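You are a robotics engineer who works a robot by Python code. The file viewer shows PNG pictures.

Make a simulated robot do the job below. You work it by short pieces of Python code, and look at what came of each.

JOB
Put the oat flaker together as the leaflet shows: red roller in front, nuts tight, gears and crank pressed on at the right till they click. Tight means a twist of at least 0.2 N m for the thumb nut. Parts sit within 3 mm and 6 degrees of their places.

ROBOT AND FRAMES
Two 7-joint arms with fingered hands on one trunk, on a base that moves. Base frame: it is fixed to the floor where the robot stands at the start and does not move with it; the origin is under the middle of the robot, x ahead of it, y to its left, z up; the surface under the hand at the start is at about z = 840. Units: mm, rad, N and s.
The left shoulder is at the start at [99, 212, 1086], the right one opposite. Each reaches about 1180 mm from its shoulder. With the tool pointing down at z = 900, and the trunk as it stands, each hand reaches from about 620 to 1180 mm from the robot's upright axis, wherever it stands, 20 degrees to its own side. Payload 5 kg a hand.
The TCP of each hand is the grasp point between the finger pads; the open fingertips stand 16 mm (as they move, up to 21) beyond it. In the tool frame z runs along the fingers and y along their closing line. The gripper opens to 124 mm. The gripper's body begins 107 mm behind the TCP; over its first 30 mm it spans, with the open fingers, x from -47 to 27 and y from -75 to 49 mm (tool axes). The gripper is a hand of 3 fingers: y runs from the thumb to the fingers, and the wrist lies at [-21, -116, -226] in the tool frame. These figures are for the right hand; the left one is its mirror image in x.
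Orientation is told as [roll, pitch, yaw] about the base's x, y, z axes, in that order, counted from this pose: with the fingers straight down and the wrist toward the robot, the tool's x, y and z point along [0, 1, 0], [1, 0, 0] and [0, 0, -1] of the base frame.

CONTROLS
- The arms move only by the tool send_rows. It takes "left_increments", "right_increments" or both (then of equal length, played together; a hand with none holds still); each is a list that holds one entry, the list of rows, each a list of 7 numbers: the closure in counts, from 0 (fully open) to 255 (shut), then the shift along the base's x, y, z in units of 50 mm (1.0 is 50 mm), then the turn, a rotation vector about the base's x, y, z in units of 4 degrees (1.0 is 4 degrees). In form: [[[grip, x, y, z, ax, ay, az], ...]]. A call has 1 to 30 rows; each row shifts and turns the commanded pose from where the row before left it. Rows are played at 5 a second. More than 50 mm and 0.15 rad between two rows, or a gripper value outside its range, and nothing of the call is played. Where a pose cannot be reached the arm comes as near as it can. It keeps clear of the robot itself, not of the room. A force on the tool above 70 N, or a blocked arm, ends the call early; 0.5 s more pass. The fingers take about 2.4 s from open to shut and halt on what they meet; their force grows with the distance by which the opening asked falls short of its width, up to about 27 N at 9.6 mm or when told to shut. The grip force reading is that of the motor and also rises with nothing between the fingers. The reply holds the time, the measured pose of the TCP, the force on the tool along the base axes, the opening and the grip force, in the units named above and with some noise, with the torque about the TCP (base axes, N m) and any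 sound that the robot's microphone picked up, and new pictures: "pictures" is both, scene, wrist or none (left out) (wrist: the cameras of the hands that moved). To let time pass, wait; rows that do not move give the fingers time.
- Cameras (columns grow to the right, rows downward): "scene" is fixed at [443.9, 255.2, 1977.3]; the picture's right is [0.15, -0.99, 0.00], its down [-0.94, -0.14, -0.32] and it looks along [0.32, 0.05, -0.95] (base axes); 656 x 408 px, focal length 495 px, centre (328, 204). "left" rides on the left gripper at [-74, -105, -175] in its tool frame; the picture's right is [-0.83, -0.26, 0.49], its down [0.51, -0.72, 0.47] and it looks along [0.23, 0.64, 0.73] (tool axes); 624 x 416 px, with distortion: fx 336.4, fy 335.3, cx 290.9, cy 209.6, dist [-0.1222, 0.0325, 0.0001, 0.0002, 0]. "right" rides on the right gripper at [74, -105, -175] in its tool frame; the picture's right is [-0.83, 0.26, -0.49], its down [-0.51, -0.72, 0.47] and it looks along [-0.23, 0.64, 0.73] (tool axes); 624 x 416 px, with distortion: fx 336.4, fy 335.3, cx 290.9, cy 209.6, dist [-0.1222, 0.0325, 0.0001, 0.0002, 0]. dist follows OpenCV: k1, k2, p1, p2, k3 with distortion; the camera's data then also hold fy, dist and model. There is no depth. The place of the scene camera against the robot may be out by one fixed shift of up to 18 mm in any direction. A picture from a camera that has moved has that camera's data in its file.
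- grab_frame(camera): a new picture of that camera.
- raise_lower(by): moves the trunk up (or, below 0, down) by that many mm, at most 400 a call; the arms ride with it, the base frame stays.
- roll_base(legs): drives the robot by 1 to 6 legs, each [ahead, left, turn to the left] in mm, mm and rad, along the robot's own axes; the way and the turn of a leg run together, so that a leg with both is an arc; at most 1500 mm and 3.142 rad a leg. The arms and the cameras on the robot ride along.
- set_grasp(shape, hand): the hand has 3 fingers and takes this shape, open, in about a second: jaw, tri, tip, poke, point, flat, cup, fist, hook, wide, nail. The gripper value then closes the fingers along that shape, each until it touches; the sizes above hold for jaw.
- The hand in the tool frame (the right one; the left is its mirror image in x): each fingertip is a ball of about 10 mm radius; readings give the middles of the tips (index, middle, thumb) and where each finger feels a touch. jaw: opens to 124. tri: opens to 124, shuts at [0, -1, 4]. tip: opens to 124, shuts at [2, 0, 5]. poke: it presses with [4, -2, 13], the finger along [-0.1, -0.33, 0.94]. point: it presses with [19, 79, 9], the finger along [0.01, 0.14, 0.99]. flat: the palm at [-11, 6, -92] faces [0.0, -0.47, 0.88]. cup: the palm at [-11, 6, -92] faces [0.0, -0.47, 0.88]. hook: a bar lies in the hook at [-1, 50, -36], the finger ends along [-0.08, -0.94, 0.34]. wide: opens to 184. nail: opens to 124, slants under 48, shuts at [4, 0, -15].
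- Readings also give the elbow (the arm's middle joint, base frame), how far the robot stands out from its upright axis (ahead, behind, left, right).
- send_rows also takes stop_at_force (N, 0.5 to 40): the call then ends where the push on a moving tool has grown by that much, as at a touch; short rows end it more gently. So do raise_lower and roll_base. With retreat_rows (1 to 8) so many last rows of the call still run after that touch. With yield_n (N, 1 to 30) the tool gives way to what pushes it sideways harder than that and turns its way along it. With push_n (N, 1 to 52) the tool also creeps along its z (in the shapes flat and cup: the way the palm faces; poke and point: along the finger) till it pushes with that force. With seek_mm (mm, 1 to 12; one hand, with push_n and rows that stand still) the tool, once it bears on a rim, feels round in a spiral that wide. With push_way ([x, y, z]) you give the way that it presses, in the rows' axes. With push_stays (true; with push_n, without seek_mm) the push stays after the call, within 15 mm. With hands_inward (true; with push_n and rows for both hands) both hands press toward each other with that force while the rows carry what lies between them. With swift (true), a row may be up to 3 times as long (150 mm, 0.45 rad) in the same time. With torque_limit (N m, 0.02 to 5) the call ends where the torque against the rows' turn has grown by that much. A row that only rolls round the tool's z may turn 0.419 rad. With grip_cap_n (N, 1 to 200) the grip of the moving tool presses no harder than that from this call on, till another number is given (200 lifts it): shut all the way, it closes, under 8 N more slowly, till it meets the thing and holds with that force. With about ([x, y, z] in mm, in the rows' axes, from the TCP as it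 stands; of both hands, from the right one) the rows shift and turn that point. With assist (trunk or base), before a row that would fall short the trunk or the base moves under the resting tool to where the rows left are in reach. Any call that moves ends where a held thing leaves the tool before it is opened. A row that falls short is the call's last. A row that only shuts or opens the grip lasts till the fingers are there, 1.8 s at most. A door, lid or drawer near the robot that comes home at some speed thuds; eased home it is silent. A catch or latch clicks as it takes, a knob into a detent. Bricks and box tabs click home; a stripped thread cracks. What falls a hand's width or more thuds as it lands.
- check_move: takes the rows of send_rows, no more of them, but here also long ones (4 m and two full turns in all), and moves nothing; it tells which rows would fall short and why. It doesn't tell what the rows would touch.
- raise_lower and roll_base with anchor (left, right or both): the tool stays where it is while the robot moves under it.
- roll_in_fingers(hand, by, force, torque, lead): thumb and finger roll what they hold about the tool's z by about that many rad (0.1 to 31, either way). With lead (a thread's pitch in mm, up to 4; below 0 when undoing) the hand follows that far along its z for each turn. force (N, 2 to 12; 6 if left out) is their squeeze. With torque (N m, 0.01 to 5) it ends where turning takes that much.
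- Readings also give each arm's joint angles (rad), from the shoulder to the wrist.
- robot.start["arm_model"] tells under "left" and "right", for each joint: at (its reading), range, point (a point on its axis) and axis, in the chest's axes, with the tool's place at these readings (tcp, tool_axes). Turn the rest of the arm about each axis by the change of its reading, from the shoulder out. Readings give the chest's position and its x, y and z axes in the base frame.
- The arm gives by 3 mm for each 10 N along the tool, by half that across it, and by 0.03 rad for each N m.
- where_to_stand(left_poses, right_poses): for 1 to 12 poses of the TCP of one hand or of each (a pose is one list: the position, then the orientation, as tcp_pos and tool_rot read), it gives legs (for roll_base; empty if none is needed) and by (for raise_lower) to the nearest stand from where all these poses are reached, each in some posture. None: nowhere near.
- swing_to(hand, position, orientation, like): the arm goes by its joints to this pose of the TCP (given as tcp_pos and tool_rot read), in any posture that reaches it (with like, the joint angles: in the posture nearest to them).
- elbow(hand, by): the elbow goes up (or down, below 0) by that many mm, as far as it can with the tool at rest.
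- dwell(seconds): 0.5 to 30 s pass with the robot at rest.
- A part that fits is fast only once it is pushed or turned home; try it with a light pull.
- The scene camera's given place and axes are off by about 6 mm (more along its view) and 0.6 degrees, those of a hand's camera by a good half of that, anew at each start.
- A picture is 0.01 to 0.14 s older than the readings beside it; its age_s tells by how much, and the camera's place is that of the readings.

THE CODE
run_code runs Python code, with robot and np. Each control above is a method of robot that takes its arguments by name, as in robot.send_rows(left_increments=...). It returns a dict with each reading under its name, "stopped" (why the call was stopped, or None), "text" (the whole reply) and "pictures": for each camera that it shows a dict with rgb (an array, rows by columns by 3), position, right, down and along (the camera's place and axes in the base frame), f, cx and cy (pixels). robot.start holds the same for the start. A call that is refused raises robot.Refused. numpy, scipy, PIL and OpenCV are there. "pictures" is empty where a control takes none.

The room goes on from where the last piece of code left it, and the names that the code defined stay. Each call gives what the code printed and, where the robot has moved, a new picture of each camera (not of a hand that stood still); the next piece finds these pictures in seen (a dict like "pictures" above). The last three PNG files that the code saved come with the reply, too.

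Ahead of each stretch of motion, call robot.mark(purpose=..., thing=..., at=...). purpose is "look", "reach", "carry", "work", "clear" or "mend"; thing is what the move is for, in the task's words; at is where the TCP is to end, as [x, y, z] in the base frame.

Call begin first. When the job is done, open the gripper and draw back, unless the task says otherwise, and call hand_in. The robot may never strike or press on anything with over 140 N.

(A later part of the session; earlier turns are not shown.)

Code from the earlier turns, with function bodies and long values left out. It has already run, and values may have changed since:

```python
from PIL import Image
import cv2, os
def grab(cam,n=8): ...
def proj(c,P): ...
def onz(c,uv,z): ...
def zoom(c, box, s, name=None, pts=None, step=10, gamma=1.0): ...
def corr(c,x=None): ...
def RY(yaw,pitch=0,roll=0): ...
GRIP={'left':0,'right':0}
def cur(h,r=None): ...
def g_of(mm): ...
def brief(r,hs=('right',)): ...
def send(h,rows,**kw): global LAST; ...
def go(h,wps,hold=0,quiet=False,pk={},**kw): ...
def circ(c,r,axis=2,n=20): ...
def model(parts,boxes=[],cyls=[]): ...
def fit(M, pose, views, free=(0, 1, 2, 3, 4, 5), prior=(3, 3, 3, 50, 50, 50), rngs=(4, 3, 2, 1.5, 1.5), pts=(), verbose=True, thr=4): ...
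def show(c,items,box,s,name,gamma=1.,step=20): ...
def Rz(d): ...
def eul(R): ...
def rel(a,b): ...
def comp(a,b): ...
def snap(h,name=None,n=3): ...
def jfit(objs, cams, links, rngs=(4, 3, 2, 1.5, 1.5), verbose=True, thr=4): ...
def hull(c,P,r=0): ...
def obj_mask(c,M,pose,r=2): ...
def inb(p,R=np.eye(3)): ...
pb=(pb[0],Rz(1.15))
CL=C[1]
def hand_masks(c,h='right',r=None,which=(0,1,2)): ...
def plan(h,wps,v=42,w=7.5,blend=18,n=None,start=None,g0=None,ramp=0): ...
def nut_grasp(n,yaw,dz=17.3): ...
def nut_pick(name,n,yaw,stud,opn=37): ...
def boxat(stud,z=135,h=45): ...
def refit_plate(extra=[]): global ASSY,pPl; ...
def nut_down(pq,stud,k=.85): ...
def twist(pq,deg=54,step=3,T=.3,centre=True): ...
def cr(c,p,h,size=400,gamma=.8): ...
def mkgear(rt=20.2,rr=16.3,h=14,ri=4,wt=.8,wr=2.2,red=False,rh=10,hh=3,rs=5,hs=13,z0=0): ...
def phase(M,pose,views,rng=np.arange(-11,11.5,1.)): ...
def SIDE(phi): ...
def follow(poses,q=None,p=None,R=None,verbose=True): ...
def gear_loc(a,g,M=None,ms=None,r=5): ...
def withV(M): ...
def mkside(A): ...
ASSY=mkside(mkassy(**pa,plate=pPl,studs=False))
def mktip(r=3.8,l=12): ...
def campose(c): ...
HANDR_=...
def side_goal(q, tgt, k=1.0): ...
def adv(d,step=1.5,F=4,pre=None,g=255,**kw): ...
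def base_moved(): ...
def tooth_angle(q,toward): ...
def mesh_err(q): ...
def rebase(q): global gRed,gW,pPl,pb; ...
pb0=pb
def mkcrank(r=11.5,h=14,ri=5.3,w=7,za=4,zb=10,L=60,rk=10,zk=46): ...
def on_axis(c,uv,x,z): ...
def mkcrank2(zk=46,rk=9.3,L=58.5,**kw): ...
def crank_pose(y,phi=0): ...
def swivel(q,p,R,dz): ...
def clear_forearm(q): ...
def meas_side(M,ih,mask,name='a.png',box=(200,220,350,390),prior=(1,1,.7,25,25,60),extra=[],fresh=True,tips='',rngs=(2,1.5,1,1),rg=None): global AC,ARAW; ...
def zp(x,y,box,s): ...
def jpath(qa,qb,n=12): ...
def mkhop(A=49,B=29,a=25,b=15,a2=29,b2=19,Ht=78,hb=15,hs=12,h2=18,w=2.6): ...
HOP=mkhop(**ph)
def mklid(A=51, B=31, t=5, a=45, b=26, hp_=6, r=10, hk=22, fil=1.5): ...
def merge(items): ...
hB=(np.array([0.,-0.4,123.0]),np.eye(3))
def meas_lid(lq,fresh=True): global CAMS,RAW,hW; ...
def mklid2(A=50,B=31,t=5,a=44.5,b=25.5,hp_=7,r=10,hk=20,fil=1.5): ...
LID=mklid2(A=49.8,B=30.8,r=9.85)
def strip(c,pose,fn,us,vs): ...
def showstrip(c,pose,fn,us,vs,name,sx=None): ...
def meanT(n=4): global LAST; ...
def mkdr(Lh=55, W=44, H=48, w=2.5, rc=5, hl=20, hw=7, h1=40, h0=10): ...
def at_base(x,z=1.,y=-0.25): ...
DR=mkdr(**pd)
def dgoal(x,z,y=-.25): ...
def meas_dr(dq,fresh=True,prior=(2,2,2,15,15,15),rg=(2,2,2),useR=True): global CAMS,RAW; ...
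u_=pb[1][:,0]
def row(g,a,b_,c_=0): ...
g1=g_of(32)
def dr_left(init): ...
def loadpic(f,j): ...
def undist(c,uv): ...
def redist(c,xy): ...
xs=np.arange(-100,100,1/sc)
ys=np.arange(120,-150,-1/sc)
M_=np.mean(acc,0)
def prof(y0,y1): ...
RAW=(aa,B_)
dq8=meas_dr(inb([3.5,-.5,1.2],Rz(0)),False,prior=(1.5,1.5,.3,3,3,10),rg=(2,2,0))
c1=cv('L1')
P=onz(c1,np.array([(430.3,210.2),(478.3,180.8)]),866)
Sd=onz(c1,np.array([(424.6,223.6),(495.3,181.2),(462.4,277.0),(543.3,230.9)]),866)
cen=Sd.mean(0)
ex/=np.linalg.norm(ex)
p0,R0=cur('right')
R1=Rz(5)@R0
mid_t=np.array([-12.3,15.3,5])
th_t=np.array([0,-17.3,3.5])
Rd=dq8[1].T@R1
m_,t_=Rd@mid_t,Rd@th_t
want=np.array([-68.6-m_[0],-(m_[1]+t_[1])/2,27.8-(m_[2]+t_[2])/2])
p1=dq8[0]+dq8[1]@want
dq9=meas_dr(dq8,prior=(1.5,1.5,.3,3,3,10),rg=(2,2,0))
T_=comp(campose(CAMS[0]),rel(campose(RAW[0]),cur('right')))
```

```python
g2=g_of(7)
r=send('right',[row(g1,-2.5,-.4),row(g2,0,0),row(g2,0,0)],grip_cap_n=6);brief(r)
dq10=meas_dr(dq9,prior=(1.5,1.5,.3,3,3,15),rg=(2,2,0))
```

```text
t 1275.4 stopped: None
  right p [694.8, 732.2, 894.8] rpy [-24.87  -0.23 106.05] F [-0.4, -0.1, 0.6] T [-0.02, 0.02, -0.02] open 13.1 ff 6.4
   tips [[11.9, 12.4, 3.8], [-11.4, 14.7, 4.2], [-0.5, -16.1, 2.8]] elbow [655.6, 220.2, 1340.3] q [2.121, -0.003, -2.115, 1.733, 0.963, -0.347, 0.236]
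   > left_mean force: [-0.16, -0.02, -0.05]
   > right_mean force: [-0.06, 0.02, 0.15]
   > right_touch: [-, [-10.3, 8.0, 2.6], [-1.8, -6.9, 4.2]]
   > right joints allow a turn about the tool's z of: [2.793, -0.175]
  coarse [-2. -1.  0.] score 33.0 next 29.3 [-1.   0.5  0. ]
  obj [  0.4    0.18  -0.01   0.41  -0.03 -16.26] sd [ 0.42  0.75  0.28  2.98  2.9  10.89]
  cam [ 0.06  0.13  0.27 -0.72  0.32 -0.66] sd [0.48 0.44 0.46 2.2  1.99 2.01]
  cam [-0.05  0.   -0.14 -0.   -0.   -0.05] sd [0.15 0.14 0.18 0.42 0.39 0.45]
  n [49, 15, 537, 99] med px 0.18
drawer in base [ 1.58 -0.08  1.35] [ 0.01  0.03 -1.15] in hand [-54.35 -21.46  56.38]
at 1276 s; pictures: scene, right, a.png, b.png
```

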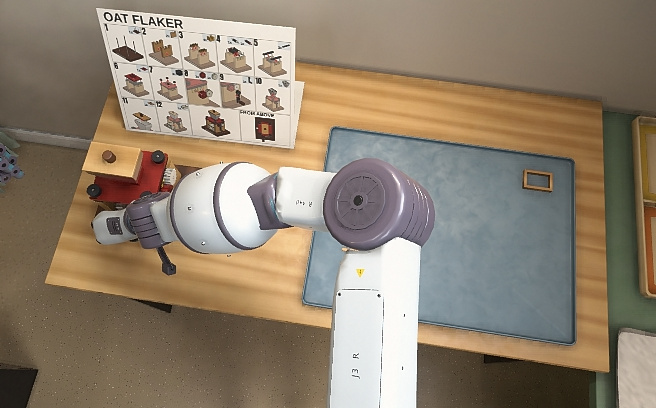

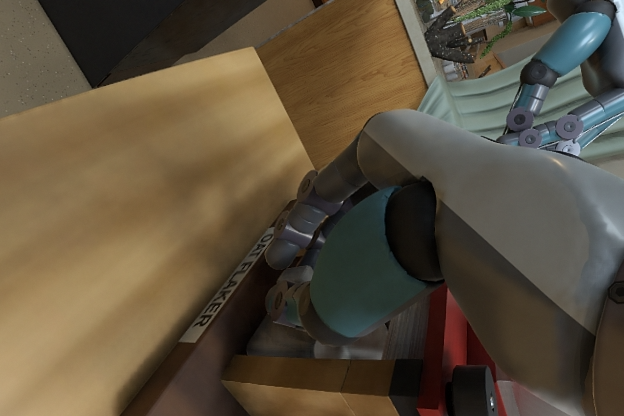

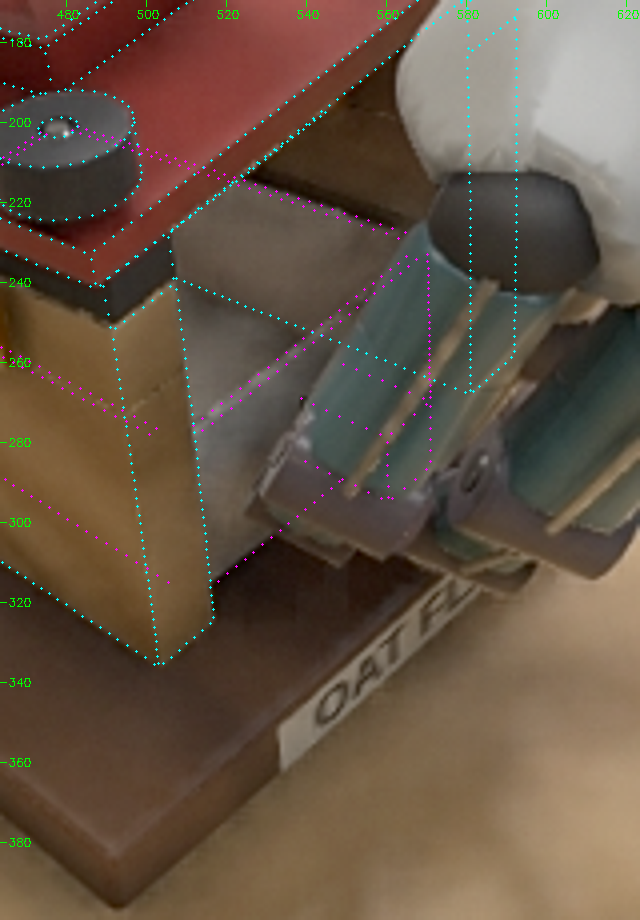

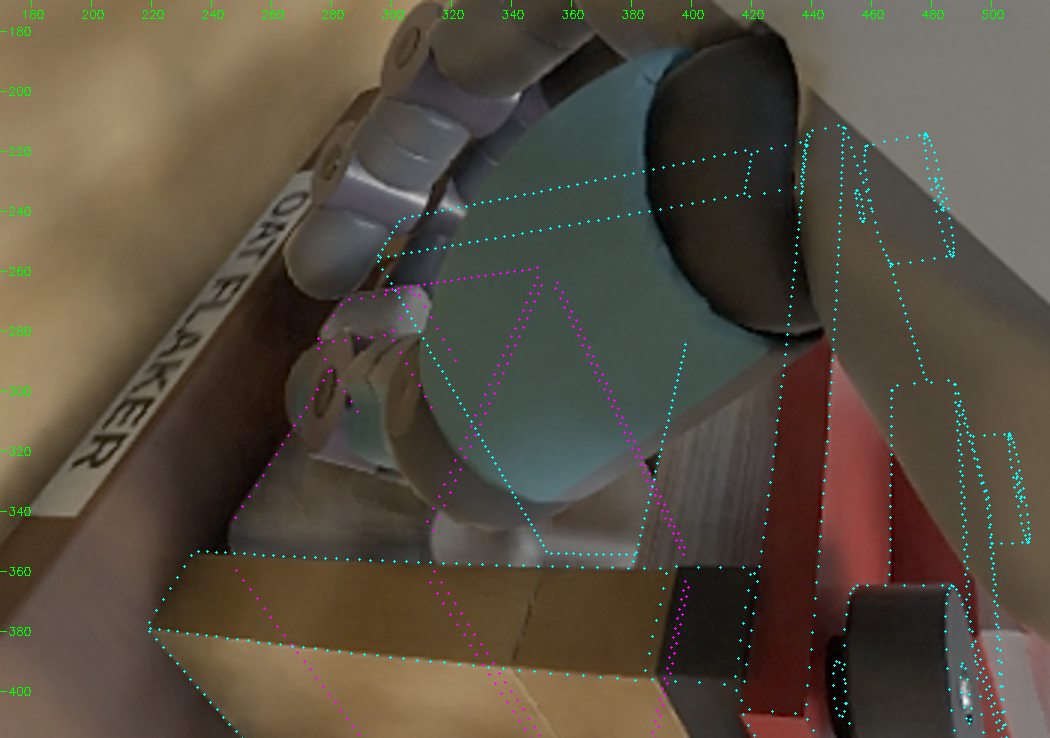

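```python
r=send('right',[row(g2,-.7,-.4)]*2+[row(g2,0,0)]);brief(r)
dq11=meas_dr(inb([.3,-.3,1.3],Rz(-.7)),prior=(1.5,1.5,.3,3,3,15),rg=(2,2,0))
```

```text
t 1278.7 stopped: None
  right p [693.2, 730.2, 894.1] rpy [-24.87  -0.23 106.05] F [0.2, 0.4, -0.5] T [-0.02, 0.01, 0.01] open 12.5 ff 5.6
   tips [[11.9, 12.4, 3.8], [-13.2, 15.1, 4.8], [-0.5, -16.1, 2.8]] elbow [654.6, 218.0, 1342.1] q [2.119, 0.002, -2.114, 1.738, 0.958, -0.351, 0.237]
   > right_touch: [-, [-10.4, 7.7, 4.1], [-3.3, -7.4, 3.8]]
   > right joints allow a turn about the tool's z of: [2.793, -0.175]
  coarse [ 1.  -1.5  0. ] score 38.4 next 36.8 [1.  0.5 0. ]
  obj [ 0.25  0.09 -0.01  0.18 -0.16 -6.97] sd [0.39 0.72 0.29 2.98 2.86 9.86]
  cam [ 0.03  0.14  0.23 -0.6   0.36 -0.69] sd [0.47 0.43 0.45 2.2  1.99 2.02]
  cam [-0.06  0.   -0.13  0.01 -0.02 -0.05] sd [0.15 0.14 0.18 0.42 0.39 0.45]
  n [54, 15, 546, 108] med px 0.17
drawer in base [ 1.54 -1.73  1.29] [ 0.01 -0.01 -1.1 ] in hand [-56.07 -21.56  56.47]
at 1279 s; pictures: scene, a.png, b.png
```

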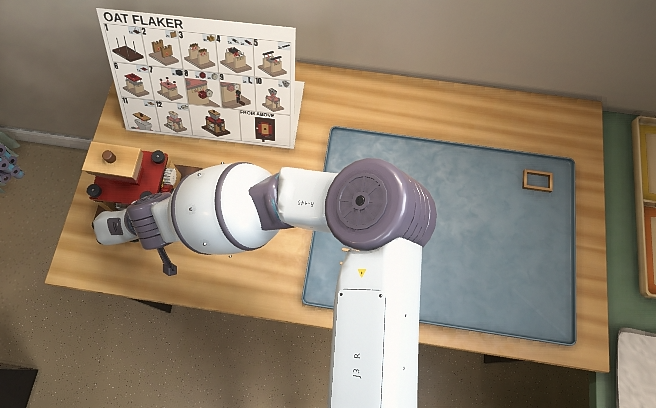

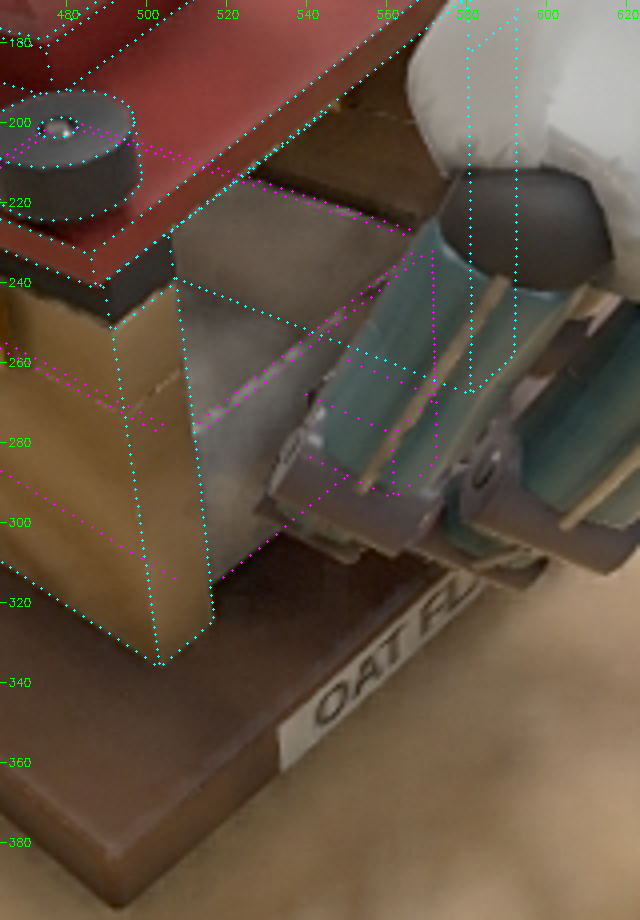

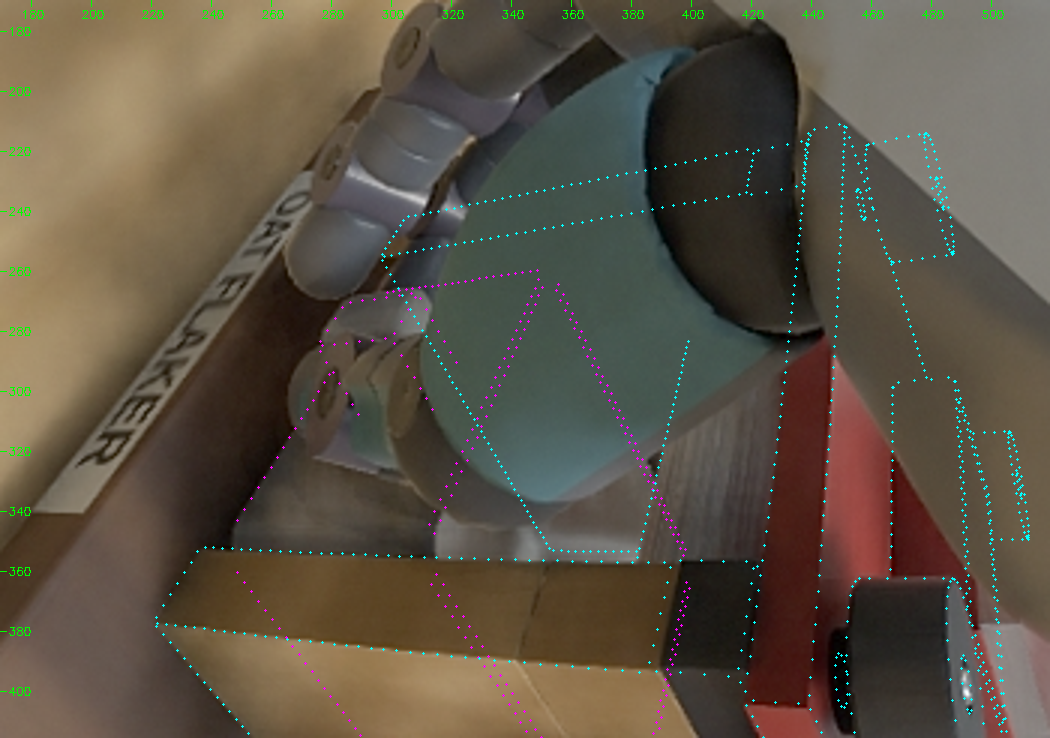

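```python
T_=comp(campose(CAMS[0]),rel(campose(RAW[0]),cur('right')))
for t in ([-10.4,7.7,4.1],[-3.3,-7.4,3.8],[-12.4,15,4.6],[-.5,-16.1,2.8]): print(rel(pb,(T_[0]+T_[1]@np.array(t),np.eye(3)))[0].round(1))
bb=grab('left',4);B_=dict(CAMS[1]);B_['rgb']=bb['rgb']
def gridstrip(c,z,name,x0=-85,x1=5,y0=55,y1=-55,s=8,gam=.55):
    us=np.arange(y0,y1,-1/s);vs=np.arange(x1,x0,-1/s);G=np.stack(np.broadcast_arrays(vs[:,None],us[None,:],z),-1).astype(float)
    uv=proj(c,pb[0]+G@pb[1].T).astype(np.float32);im=cv2.remap(c['rgb'],uv[...,0],uv[...,1],cv2.INTER_CUBIC);im=(255*(im/255.)**gam).astype(np.uint8)
    for y in range(int(y1),int(y0),5): k=int((y0-y)*s);cv2.line(im,(k,0),(k,8),(0,255,0),1);cv2.putText(im,str(y),(k-10,20),0,.35,(0,255,0),1)
    for x in range(int(x0),int(x1),5): k=int((x1-x)*s);cv2.line(im,(0,k),(8,k),(0,255,0),1);cv2.putText(im,str(x),(10,k+4),0,.35,(0,255,0),1)
    for x,y in [(x,y) for x in np.arange(-56,5,4.) for y in (-44.1,43.6)]+[(-55.9,y) for y in np.arange(-44,44,4.)]: cv2.circle(im,(int((y0-y)*s),int((x1-x)*s)),1,(255,0,255),-1)
    Image.fromarray(im).save(name)
gridstrip(B_,49.5,'a.png')
```

```text
[-66.7   8.8  29.8]
[-69.   -7.5  27.1]
[-66.7  16.4  30.2]
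[-69.6 -16.6  26.8]
at 1282 s; pictures: a.png
```

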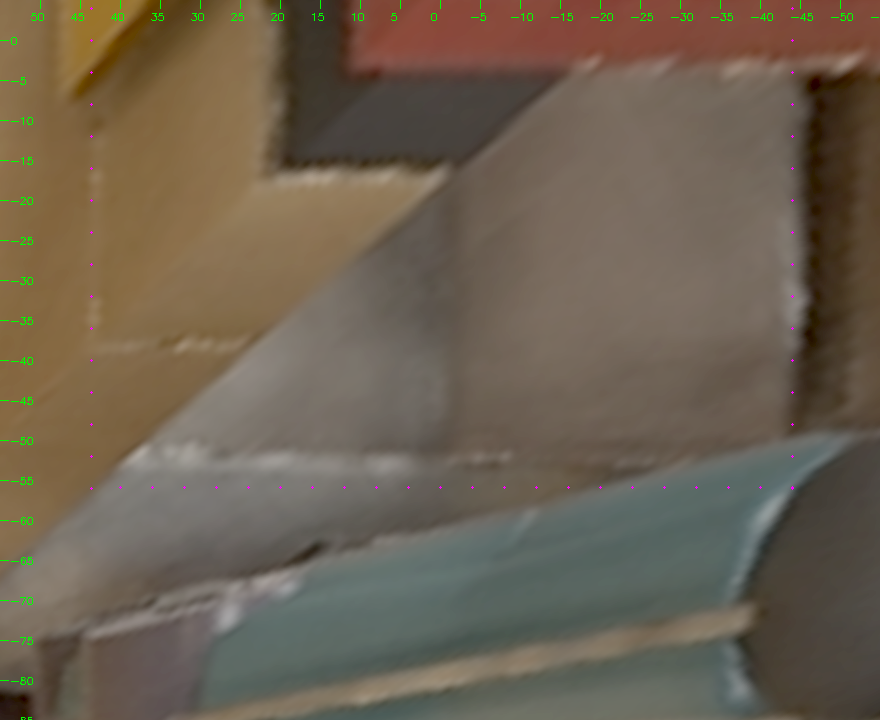

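```python
r=send('right',[row(g2,-.8,.5)[:4]+[0,0,.4/4]]*2+[row(g2,0,0)]);brief(r)
dq12=meas_dr(inb([.3,-.3,1.3],Rz(-.7)),prior=(1.5,1.5,.3,3,3,15),rg=(2,2,0))
T_=comp(campose(CAMS[0]),rel(campose(RAW[0]),cur('right')))
for t in ([-12.4,15,4.6],[-.5,-16.1,2.8]): print(rel(pb,(T_[0]+T_[1]@np.array(t),np.eye(3)))[0].round(1))
bb=grab('left',3);B_=dict(CAMS[1]);B_['rgb']=bb['rgb'];gridstrip(B_,49.5,'b.png')
```

```text
t 1284.8 stopped: None
  right p [692.6, 732.7, 895.5] rpy [-24.87  -0.11 106.91] F [-0.2, 0.9, -0.1] T [-0.03, 0.01, -0.02] open 11.6 ff 5.6
   tips [[11.3, 11.2, 4.2], [-12.3, 14.7, 3.5], [-0.5, -16.1, 2.8]] elbow [651.1, 221.1, 1342.7] q [2.129, -0.007, -2.122, 1.735, 0.974, -0.333, 0.225]
   > right_touch: [-, [-9.6, 7.7, 3.4], [-2.7, -8.8, 4.2]]
   > right joints allow a turn about the tool's z of: [2.793, -0.349]
  coarse [-0.5 -1.   0. ] score 38.9 next 35.5 [-0.5  1.   0. ]
  obj [  0.22   0.77  -0.05   0.27  -0.21 -11.94] sd [0.38 0.71 0.28 2.98 2.84 9.63]
  cam [ 0.   -0.07  0.19 -0.84  0.04 -0.81] sd [0.48 0.43 0.45 2.19 2.02 2.  ]
  cam [-0.05  0.   -0.13  0.02 -0.01 -0.03] sd [0.15 0.14 0.18 0.42 0.39 0.45]
  n [48, 14, 539, 97] med px 0.16
drawer in base [ 0.02 -0.53  1.25] [ 0.02 -0.01 -1.38] in hand [-53.99 -23.61  57.14]
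[-68.8  18.6  30.5]
[-71.2 -14.5  27.1]
at 1288 s; pictures: scene, a.png, b.png
```

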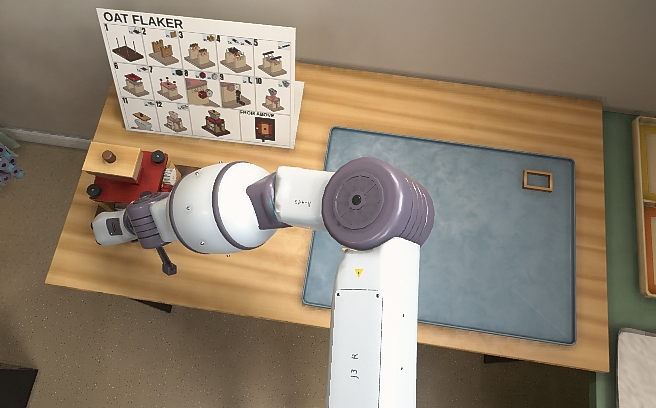

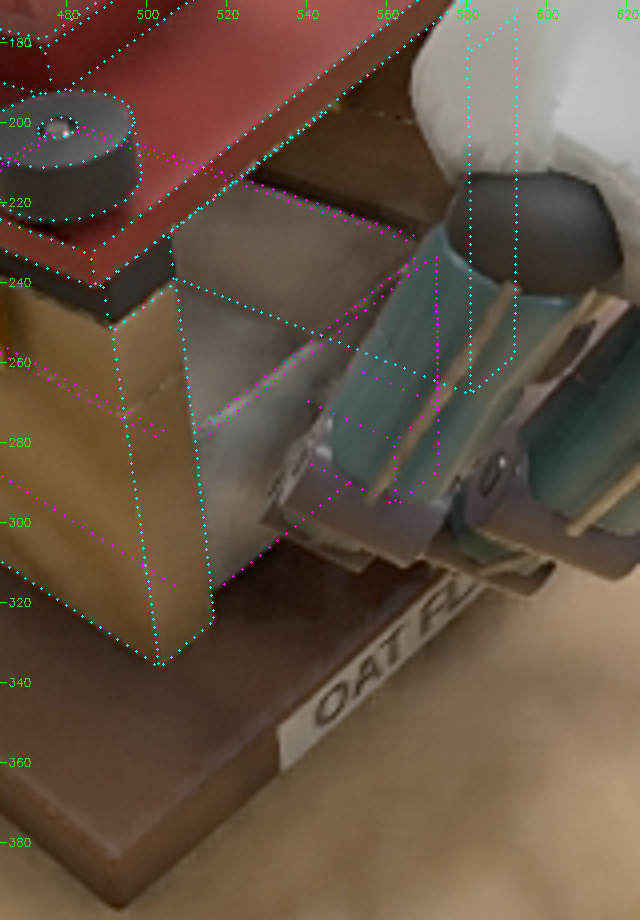

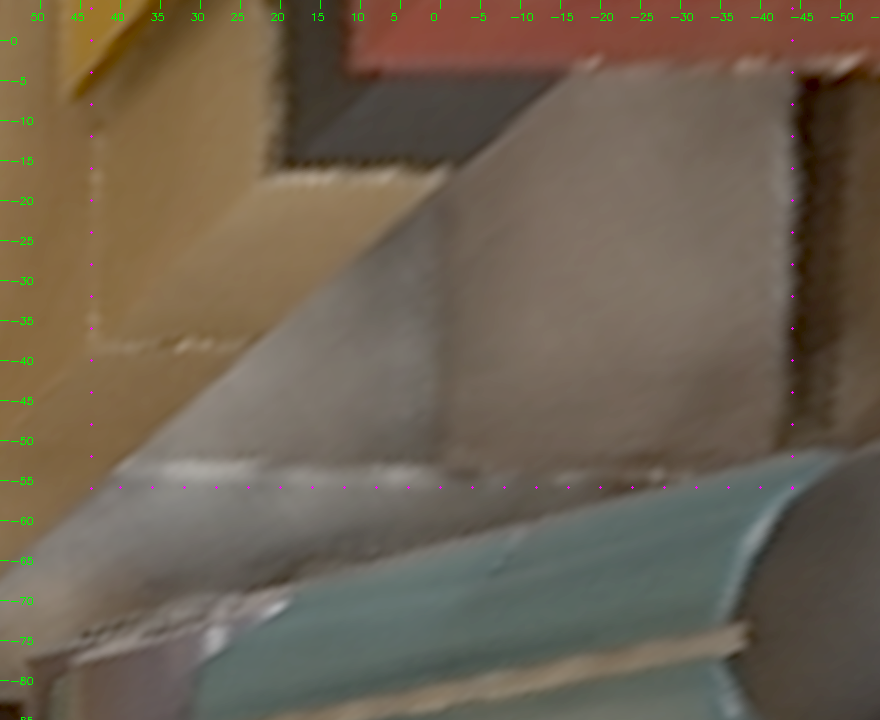

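```python
p0,R0=cur('right');pe=np.array([600,610,1000.])
robot.mark(purpose='clear',thing='drawer',at=pe.tolist())
g3=g_of(23)
r=send('right',[row(g3,0,0)]);print(r['right_opening'],r['right_force'],r.get('right_touch'))
r=go('right',[(p0-34*u_,R0,g3),(p0-62*u_+[0,0,22],Rz(-8)@R0,g_of(50))],pk=dict(v=16,blend=8,ramp=2))
bb=grab('left',3);B_=dict(CL);B_['rgb']=bb['rgb'];RAW=(corr(snap('right','R44',2)),B_)
dq13=meas_dr(dq12,False,prior=(1.5,1.5,.4,3,3,15),rg=(2,2,0))
gridstrip(CAMS[1],49.5,'c.png')
```

```text
21.6 [-0.2, 0.4, 1.0] None
t 1291.9 stopped: None
  right p [631.4, 730.3, 918.2] rpy [-24.75  -0.29  99.18] F [0.0, -0.1, 0.2] T [-0.02, 0.01, -0.03] open 48.3 ff 0.0
   tips [[11.9, 33.4, 5.7], [-12.7, 33.4, 5.4], [0.0, -35.0, 3.2]] elbow [654.4, 204.8, 1300.1] q [2.028, 0.042, -1.963, 1.906, 0.768, -0.661, 0.45]
   > right joints allow a turn about the tool's z of: [2.443, -0.349]
  coarse [-1.  1.  0.] score 96.3 next 91.3 [-0.5 -1.   0. ]
  obj [-0.14 -0.68  0.03  0.26 -0.56 -5.04] sd [0.32 0.48 0.34 2.87 2.73 5.07]
  cam [-0.25 -0.43 -0.6   0.01  0.07  0.09] sd [0.65 0.83 1.05 2.26 1.97 2.29]
  cam [-0.12 -0.   -0.17 -0.07  0.08 -0.08] sd [0.15 0.14 0.17 0.42 0.38 0.44]
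  n [145, 13, 661, 66] med px 0.2
drawer in base [-1.12 -0.2   1.28] [ 0.03 -0.04 -1.67] in hand [-101.16  -20.67  103.62]
at 1293 s; pictures: scene, right, a.png, b.png, c.png
```

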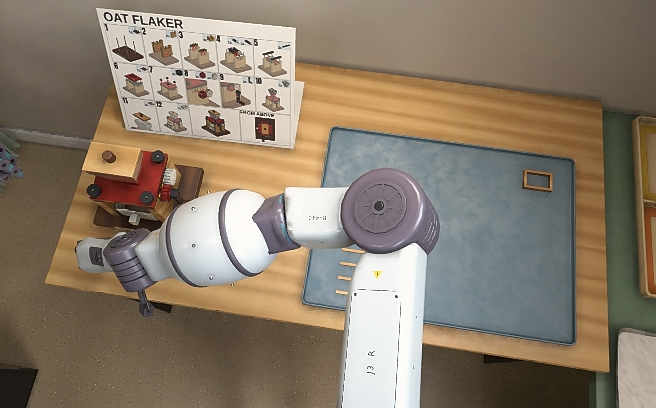

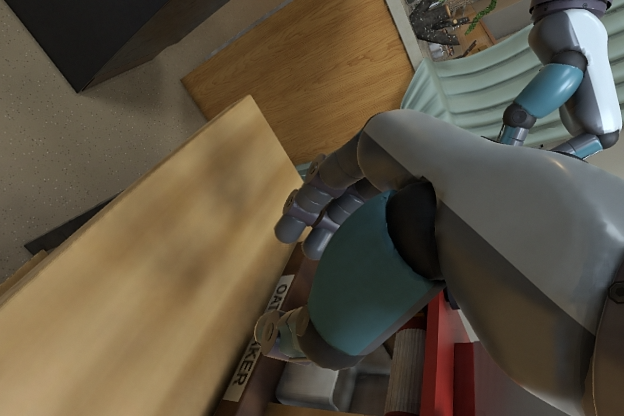

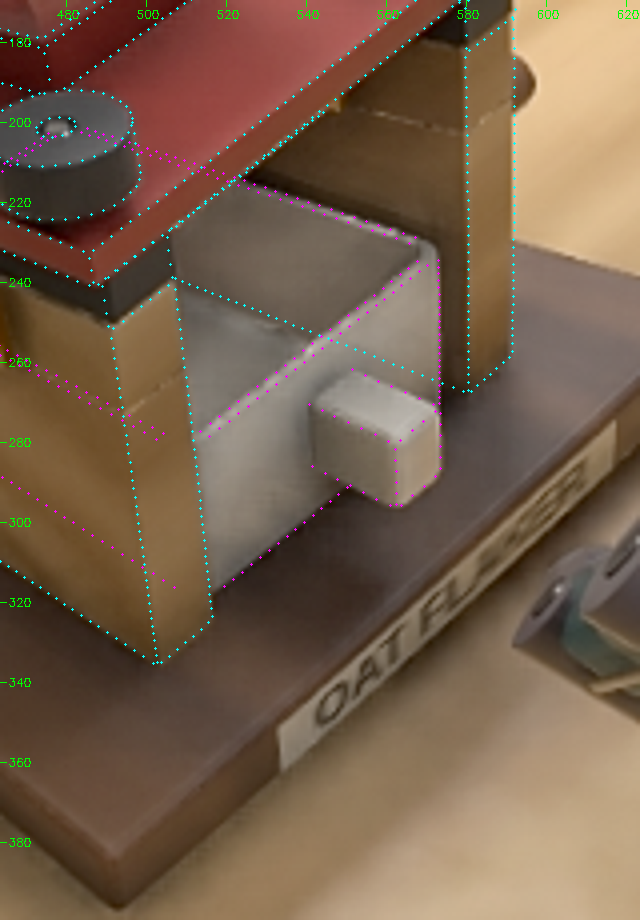

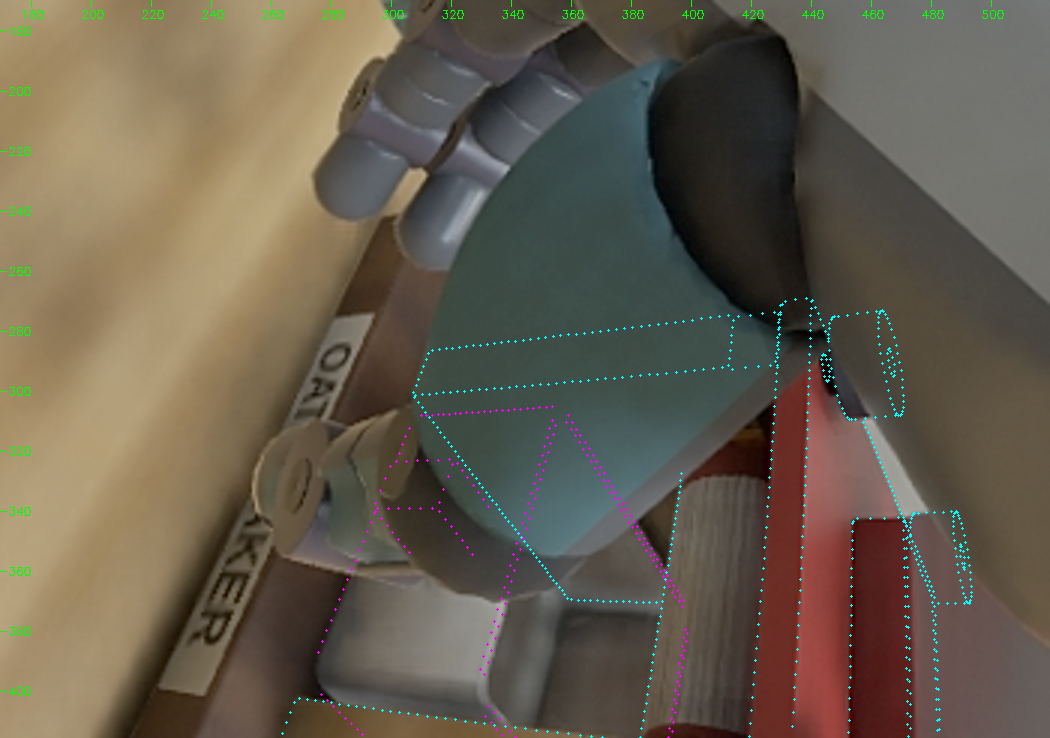

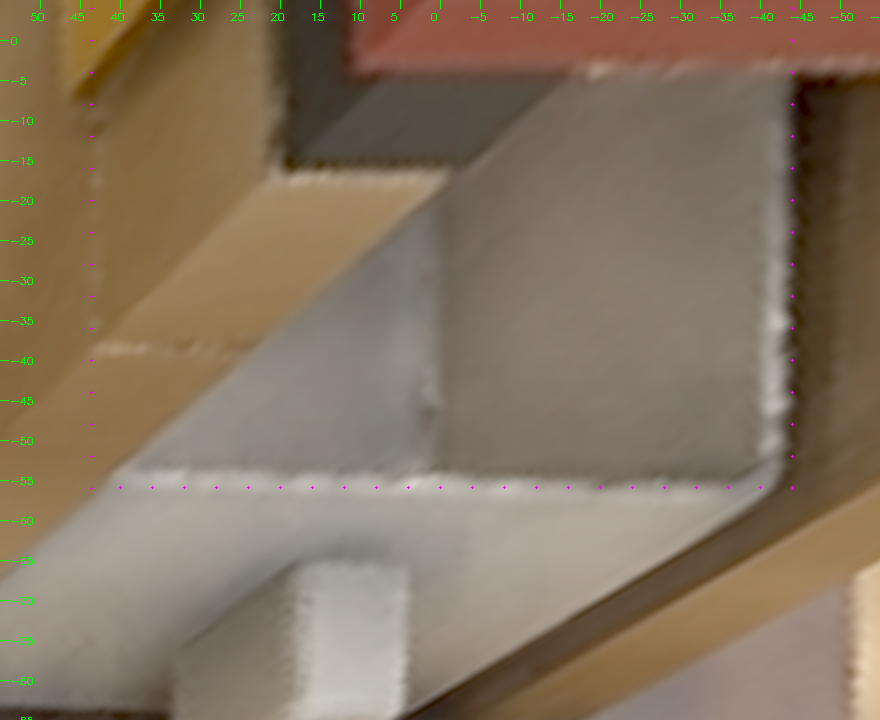

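```python
b=CAMS[1];hW=inb(*hB)
lq=comp(hW,(np.array([0,0,82.]),np.eye(3)))
hf=fit(HOP,hW,[(b,[obj_mask(b,LID,lq,1.5),hull(b,pb[0]+np.array([[x,y,z] for x in (-19,19) for y in (-29,29) for z in (120,133)],float)@pb[1].T,[.5]*8)])],free=(0,1,5),prior=(1,1,1,5,5,15),verbose=False)
lf=fit(mklid(A=49.8,B=30.8,t=5,a=1,b=1,hp_=.1,r=9.85,hk=20),lq,[(b,[])],prior=(.7,.7,2,20,20,20),verbose=False)
for nm,q in (('hopper',hf),('lid',lf)): z=rel(pb,q);print(nm,z[0],eul(z[1]))
zoom(b,(370,30,624,400),2.8,'a.png',gamma=.7)
p0,R0=cur('right');pl0,Rl0=cur('left')
pe=np.array([630,470,1010.]);Re=RY(35)
robot.mark(purpose='clear',thing='oat flaker',at=pe.tolist())
rr=plan('right',[(p0+[-22,-50,45],Rz(-10)@R0,g_of(70)),(pe,Re,0)],v=36,w=6,blend=25,ramp=2)
rl=plan('left',[(pl0+[-70,50,40],Rl0,0)],n=len(rr),ramp=2)
print(len(rr),len(rl),robot.check_move(right_increments=[rr],left_increments=[rl])['text'])
```

```text
hopper [ -0.63   0.78 123.  ] [ 0.    0.   -0.16]
lid [  0.04   0.98 205.98] [-0.1  -0.39  0.5 ]
14 14 every row is in reach
left fingertips at the last pose, as now bent (base frame): [[654.0, 981.0, 1068.0], [667.0, 1001.0, 1065.0], [662.0, 990.0, 1072.0]]
right fingertips at the last pose, as now bent (base frame): [[650.0, 500.0, 1004.0], [663.0, 480.0, 1004.0], [600.0, 451.0, 1006.0]]
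at 1294 s; pictures: scene, a.png
```

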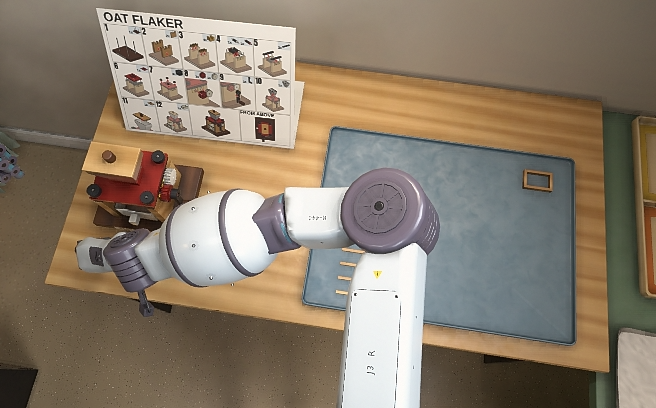

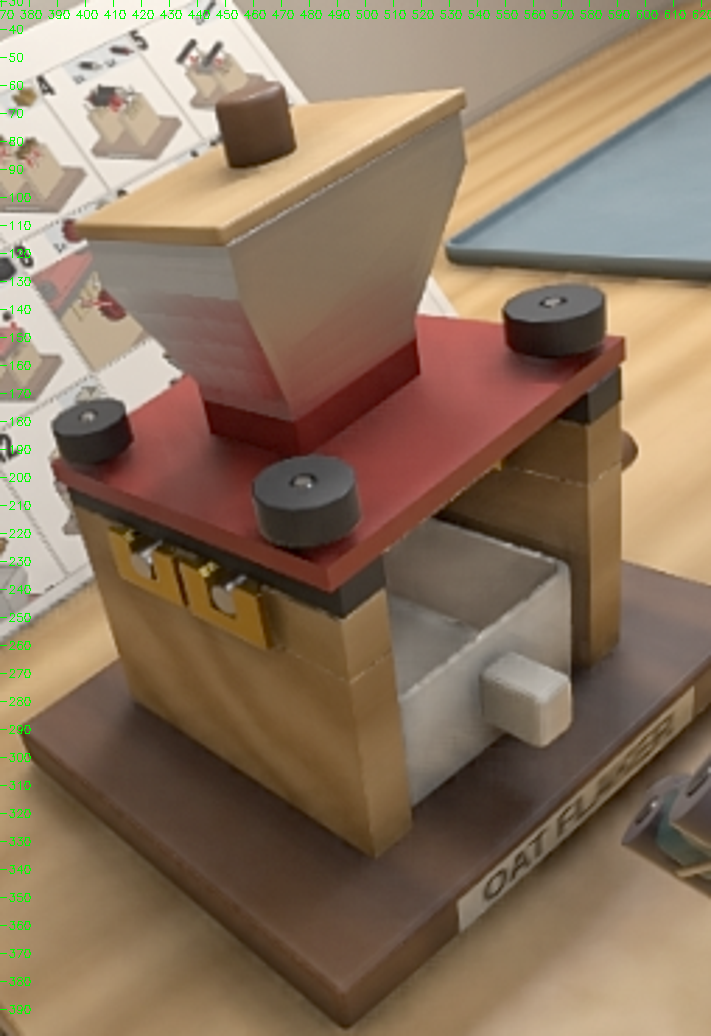

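```python
rl=plan('left',[(pl0+[-50,10,60],Rl0,0)],n=len(rr),ramp=2)
r=robot.send_rows(right_increments=[rr],left_increments=[rl]);LAST=r;GRIP['right']=GRIP['left']=0;brief(r,('right','left'))
c=corr(snap('right','R45',3));u=proj(c,np.array([pb[0]+[0,-30,100]]))[0];print(u)
Image.fromarray(c['rgb']).resize((1248,832),Image.LANCZOS).save('a.png')
s=grab('scene',4);zoom(s,(70,125,220,250),6.5,'b.png',gamma=.8);
```

```text
t 1299.2 stopped: None
  right p [629.7, 469.3, 1009.3] rpy [-0.06 -0.06 34.84] F [-0.3, 0.0, -0.1] T [0.01, 0.02, 0.01] open 112.2 ff 0.0
   tips [[12.3, 65.7, 4.4], [-12.5, 65.6, 5.1], [0.5, -67.4, 3.3]] elbow [593.0, -52.4, 1287.9] q [1.988, 0.6, -1.721, 2.358, 0.86, -1.23, 1.286]
  left p [676.3, 948.8, 1089.7] rpy [-11.97 -26.36 -15.87] F [-0.2, 0.5, -0.1] T [0.0, 0.04, -0.02] open 50.6 ff 0.1
   tips [[-8.1, 36.9, 5.2], [15.2, 36.7, 5.4], [0.7, -38.2, 4.1]] elbow [178.9, 961.6, 950.9] q [0.304, 0.752, 0.78, 2.004, 1.482, -1.353, -0.3]
   > left joints allow a turn about the tool's z of: [2.967, -2.793]
   > right joints allow a turn about the tool's z of: [1.745, -4.189]
[248.41  62.61]
at 1302 s; pictures: scene, right, left, a.png, b.png
```

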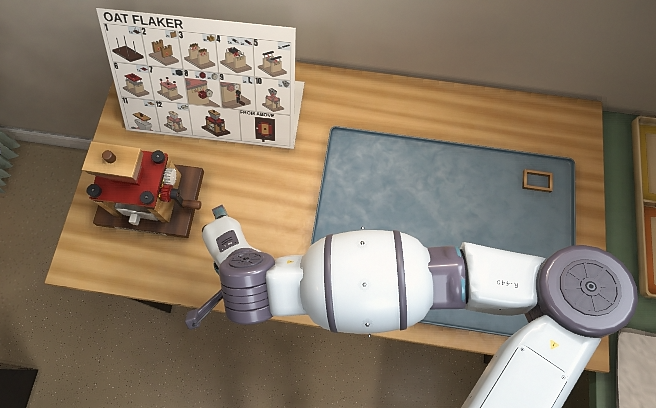

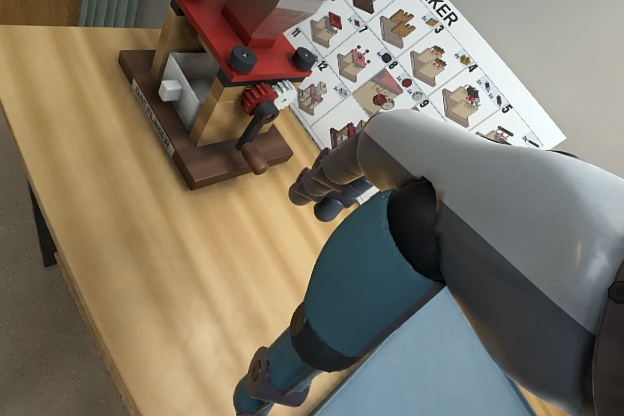

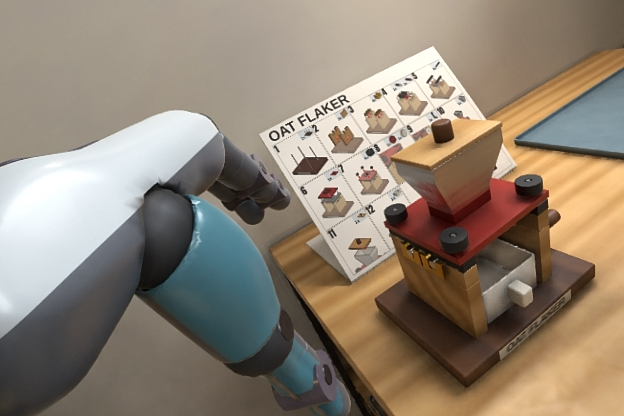

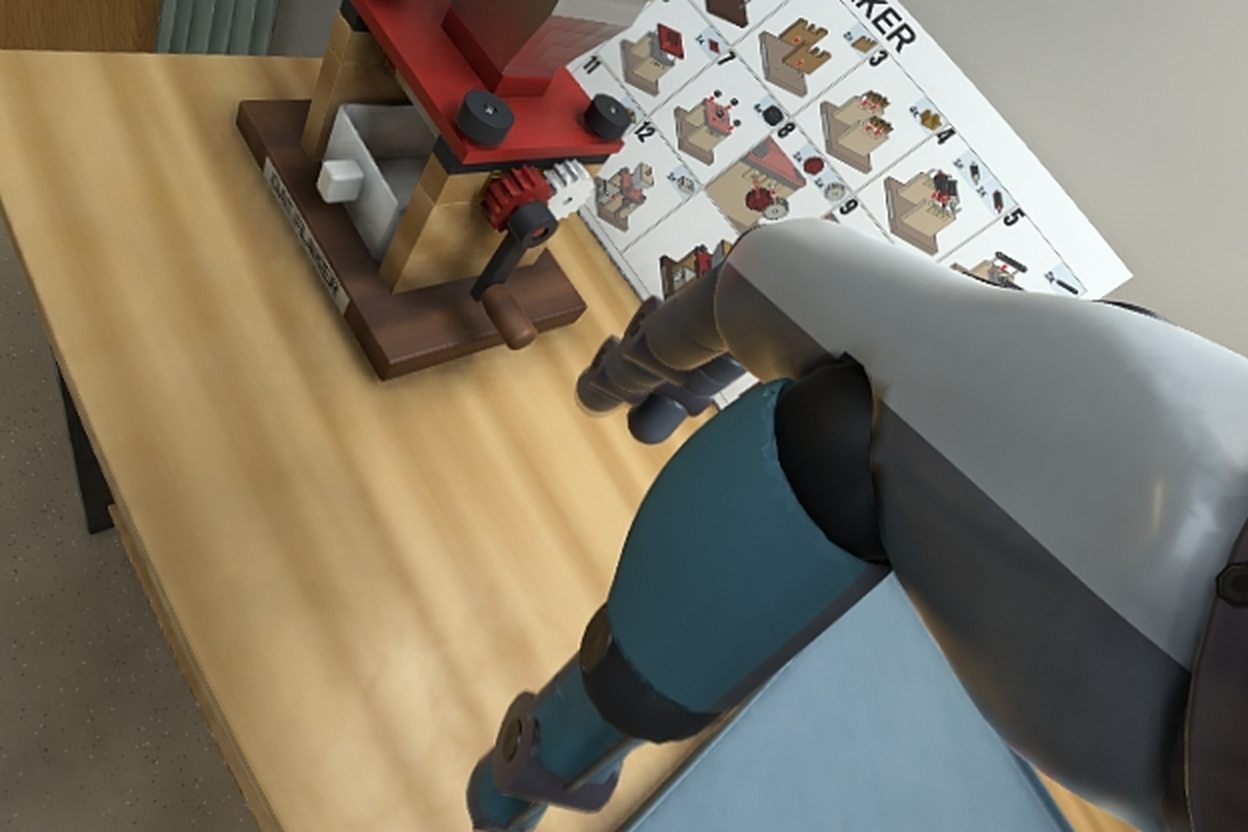

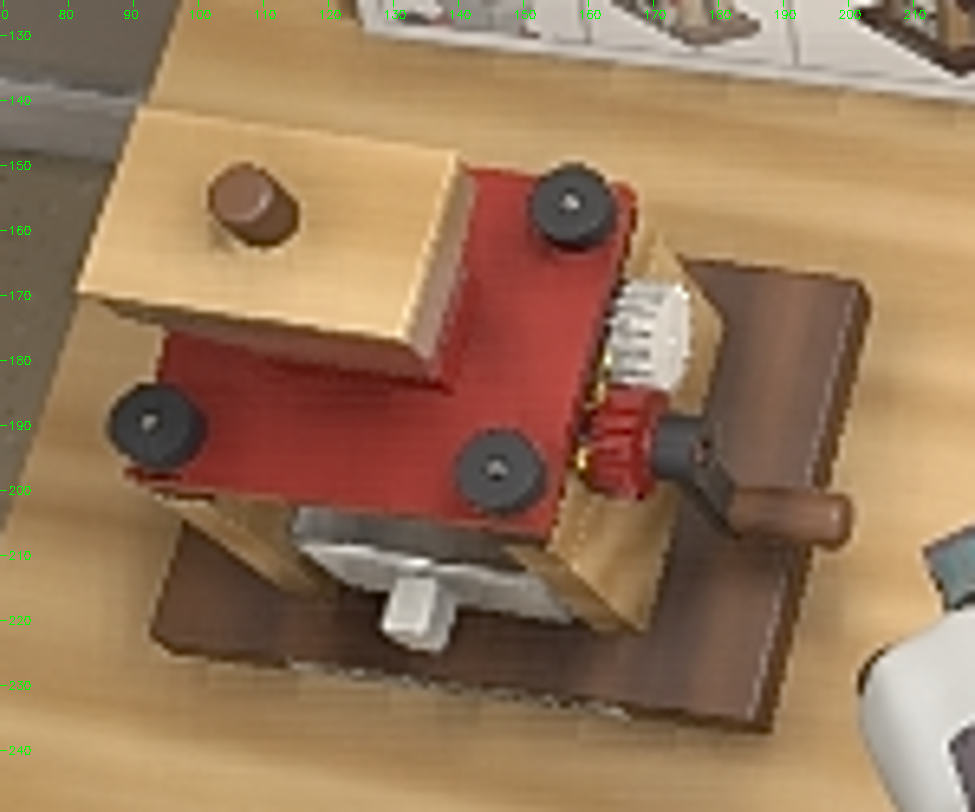

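```python
O,C=jfit([(ASSY,pb,[0]*6)],[(c,[3,3,3,4,4,4])],[(0,0,hand_masks(c)+HANDR_+[obj_mask(c,DR,dq13,2),obj_mask(c,HOP,hW,2)])],rngs=(4,3,2,1.5,1),verbose=False);c2=C[0]
msk=[hull(c2,pb[0]+np.array([[x,y,z] for x in (-60,60) for y in (-66,-47.5) for z in (0,121)],float)@pb[1].T,[1.5]*8),hull(c2,pb[0]+np.array([[x,y,z] for x in (-60,60) for y in (-66,66) for z in (100,121)],float)@pb[1].T,[1.5]*8)]
q=fit(DR,dq13,[(c2,msk),(CAMS[1],[hull(CAMS[1],pb[0]+np.array([[x,y,z] for x in (-60,60) for y in (47,66) for z in (0,121)],float)@pb[1].T,[2]*8),hull(CAMS[1],pb[0]+np.array([[x,y,z] for x in (-60,60) for y in (-66,66) for z in (100,121)],float)@pb[1].T,[2]*8)])],free=(0,1,2,5),prior=(2,2,1,5,5,20),rngs=(2,1.5,1,1));z=rel(pb,q);print('drawer',z[0],eul(z[1]))
# leaflet places: gears' faces at y -70..-85, hub to -103, handle end -136; axles at x=+-17.5
ax=[]
for x,y,r_ in ((-17.5,-85,17.5),(17.5,-85,17.5),(-17.5,-103,11.5)): ax.append(circ((x,y,90),r_,axis=1,n=30))
show(c2,[(DR,q),(ASSY,pb),(model(ax),pb)],(130,20,330,190),5,'a.png',.7)
r=robot.dwell(seconds=.5);LAST=r;print(r['left_opening'],r['right_opening'],r['left_force'],r['right_force'],[k for k in r if 'touch' in k or 'sound' in k])
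```

```text
fit dx [-0.24  0.29  0.33  0.    0.   -1.83] sd [0.07 0.11 0.1  1.94] n [144, 144] med px 0.16
drawer [-1.36  0.1   1.61] [ 0.03 -0.04 -1.78]
123.2 117.3 [-0.9, -0.3, 0.1] [-0.1, -0.3, -0.4] []
at 1304 s; pictures: scene, a.png
```

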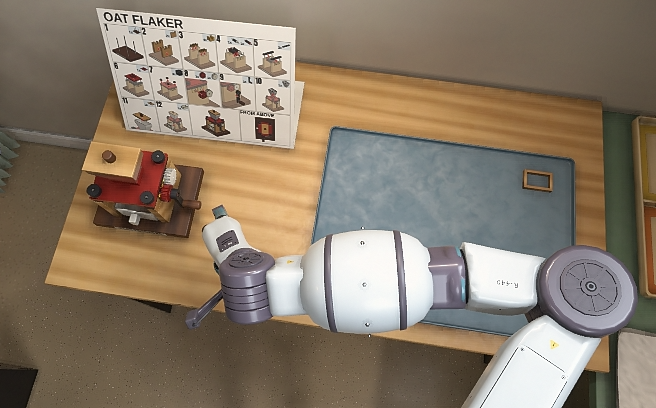

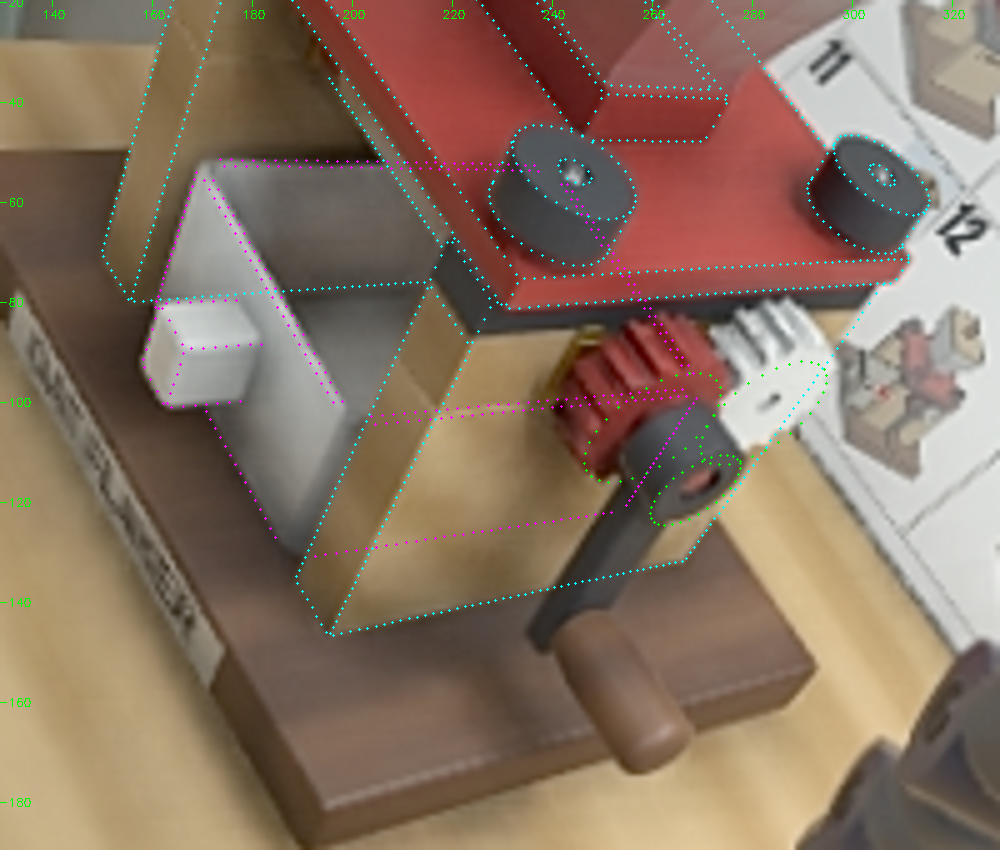

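```python
Gm=M_[...,1]
def cross(t,p,lo,hi):
    lv=(lo+hi)/2;i=np.where((p[:-1]-lv)*(p[1:]-lv)<0)[0];return [round(float(t[k]+(lv-p[k])/(p[k+1]-p[k])*(t[k+1]-t[k])),2) for k in i]
kx=(xs>-73)&(xs<-66);ky=(ys>-20)&(ys<20);p=Gm[np.ix_(ky,kx)].mean(1);print('handle y',cross(ys[ky],p,52,170))
ky=(ys>-5)&(ys<4);kx=(xs>-83)&(xs<-50);p=Gm[np.ix_(ky,kx)].mean(0);print('handle x',cross(xs[kx],p,52,170))
ky=(ys>15)&(ys<35);kx=(xs>-45)&(xs<45);p=Gm[np.ix_(ky,kx)].mean(0);print('lid x',cross(xs[kx],p,50,np.median(p[150:200])))
kx=(xs>14)&(xs<24);ky=(ys>-60)&(ys<60);p=Gm[np.ix_(ky,kx)].mean(1);print('lid y',cross(ys[ky],p,50,np.median(p[150:300])))
Rm=M_[...,0];ky=(ys>15)&(ys<35);kx=(xs>-75)&(xs<66);p=Rm[np.ix_(ky,kx)].mean(0);print('plate x',cross(xs[kx],p,66,122))
kx=(xs>-95)&(xs<95);ky=(ys>70)&(ys<100);p=Gm[np.ix_(ky,kx)].mean(0);print('base x',cross(xs[kx],p,52,218))
# nuts: centroid of the dark discs
for x0,y0 in ((-46,56),(46,56),(-46,-56),(46,-56)):
    X,Y=np.meshgrid(xs,ys);k=(X-x0)**2+(Y-y0)**2<17**2;w=np.clip(1-np.abs(M_[...,0]-M_[...,2])/10,0,1)*k;print((X*w).sum()/w.sum(),(Y*w).sum()/w.sum())
```

```text
handle y [6.69, -7.41]
handle x [-76.88, -61.1]
lid x [-29.89, 29.14]
lid y [48.3, -49.08]
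plate x [-58.8, 58.32]
base x [-85.94, 85.1, 93.71]
-46.99756698991519 57.33319052872577
46.67626556338527 56.97889518939177
-46.72491723298231 -57.49238295478252
46.74242509602642 -57.75657890311254
at 1304 s; pictures: none, as the robot has not moved
```

Request:
hand_in()

```text
Handed in.
```

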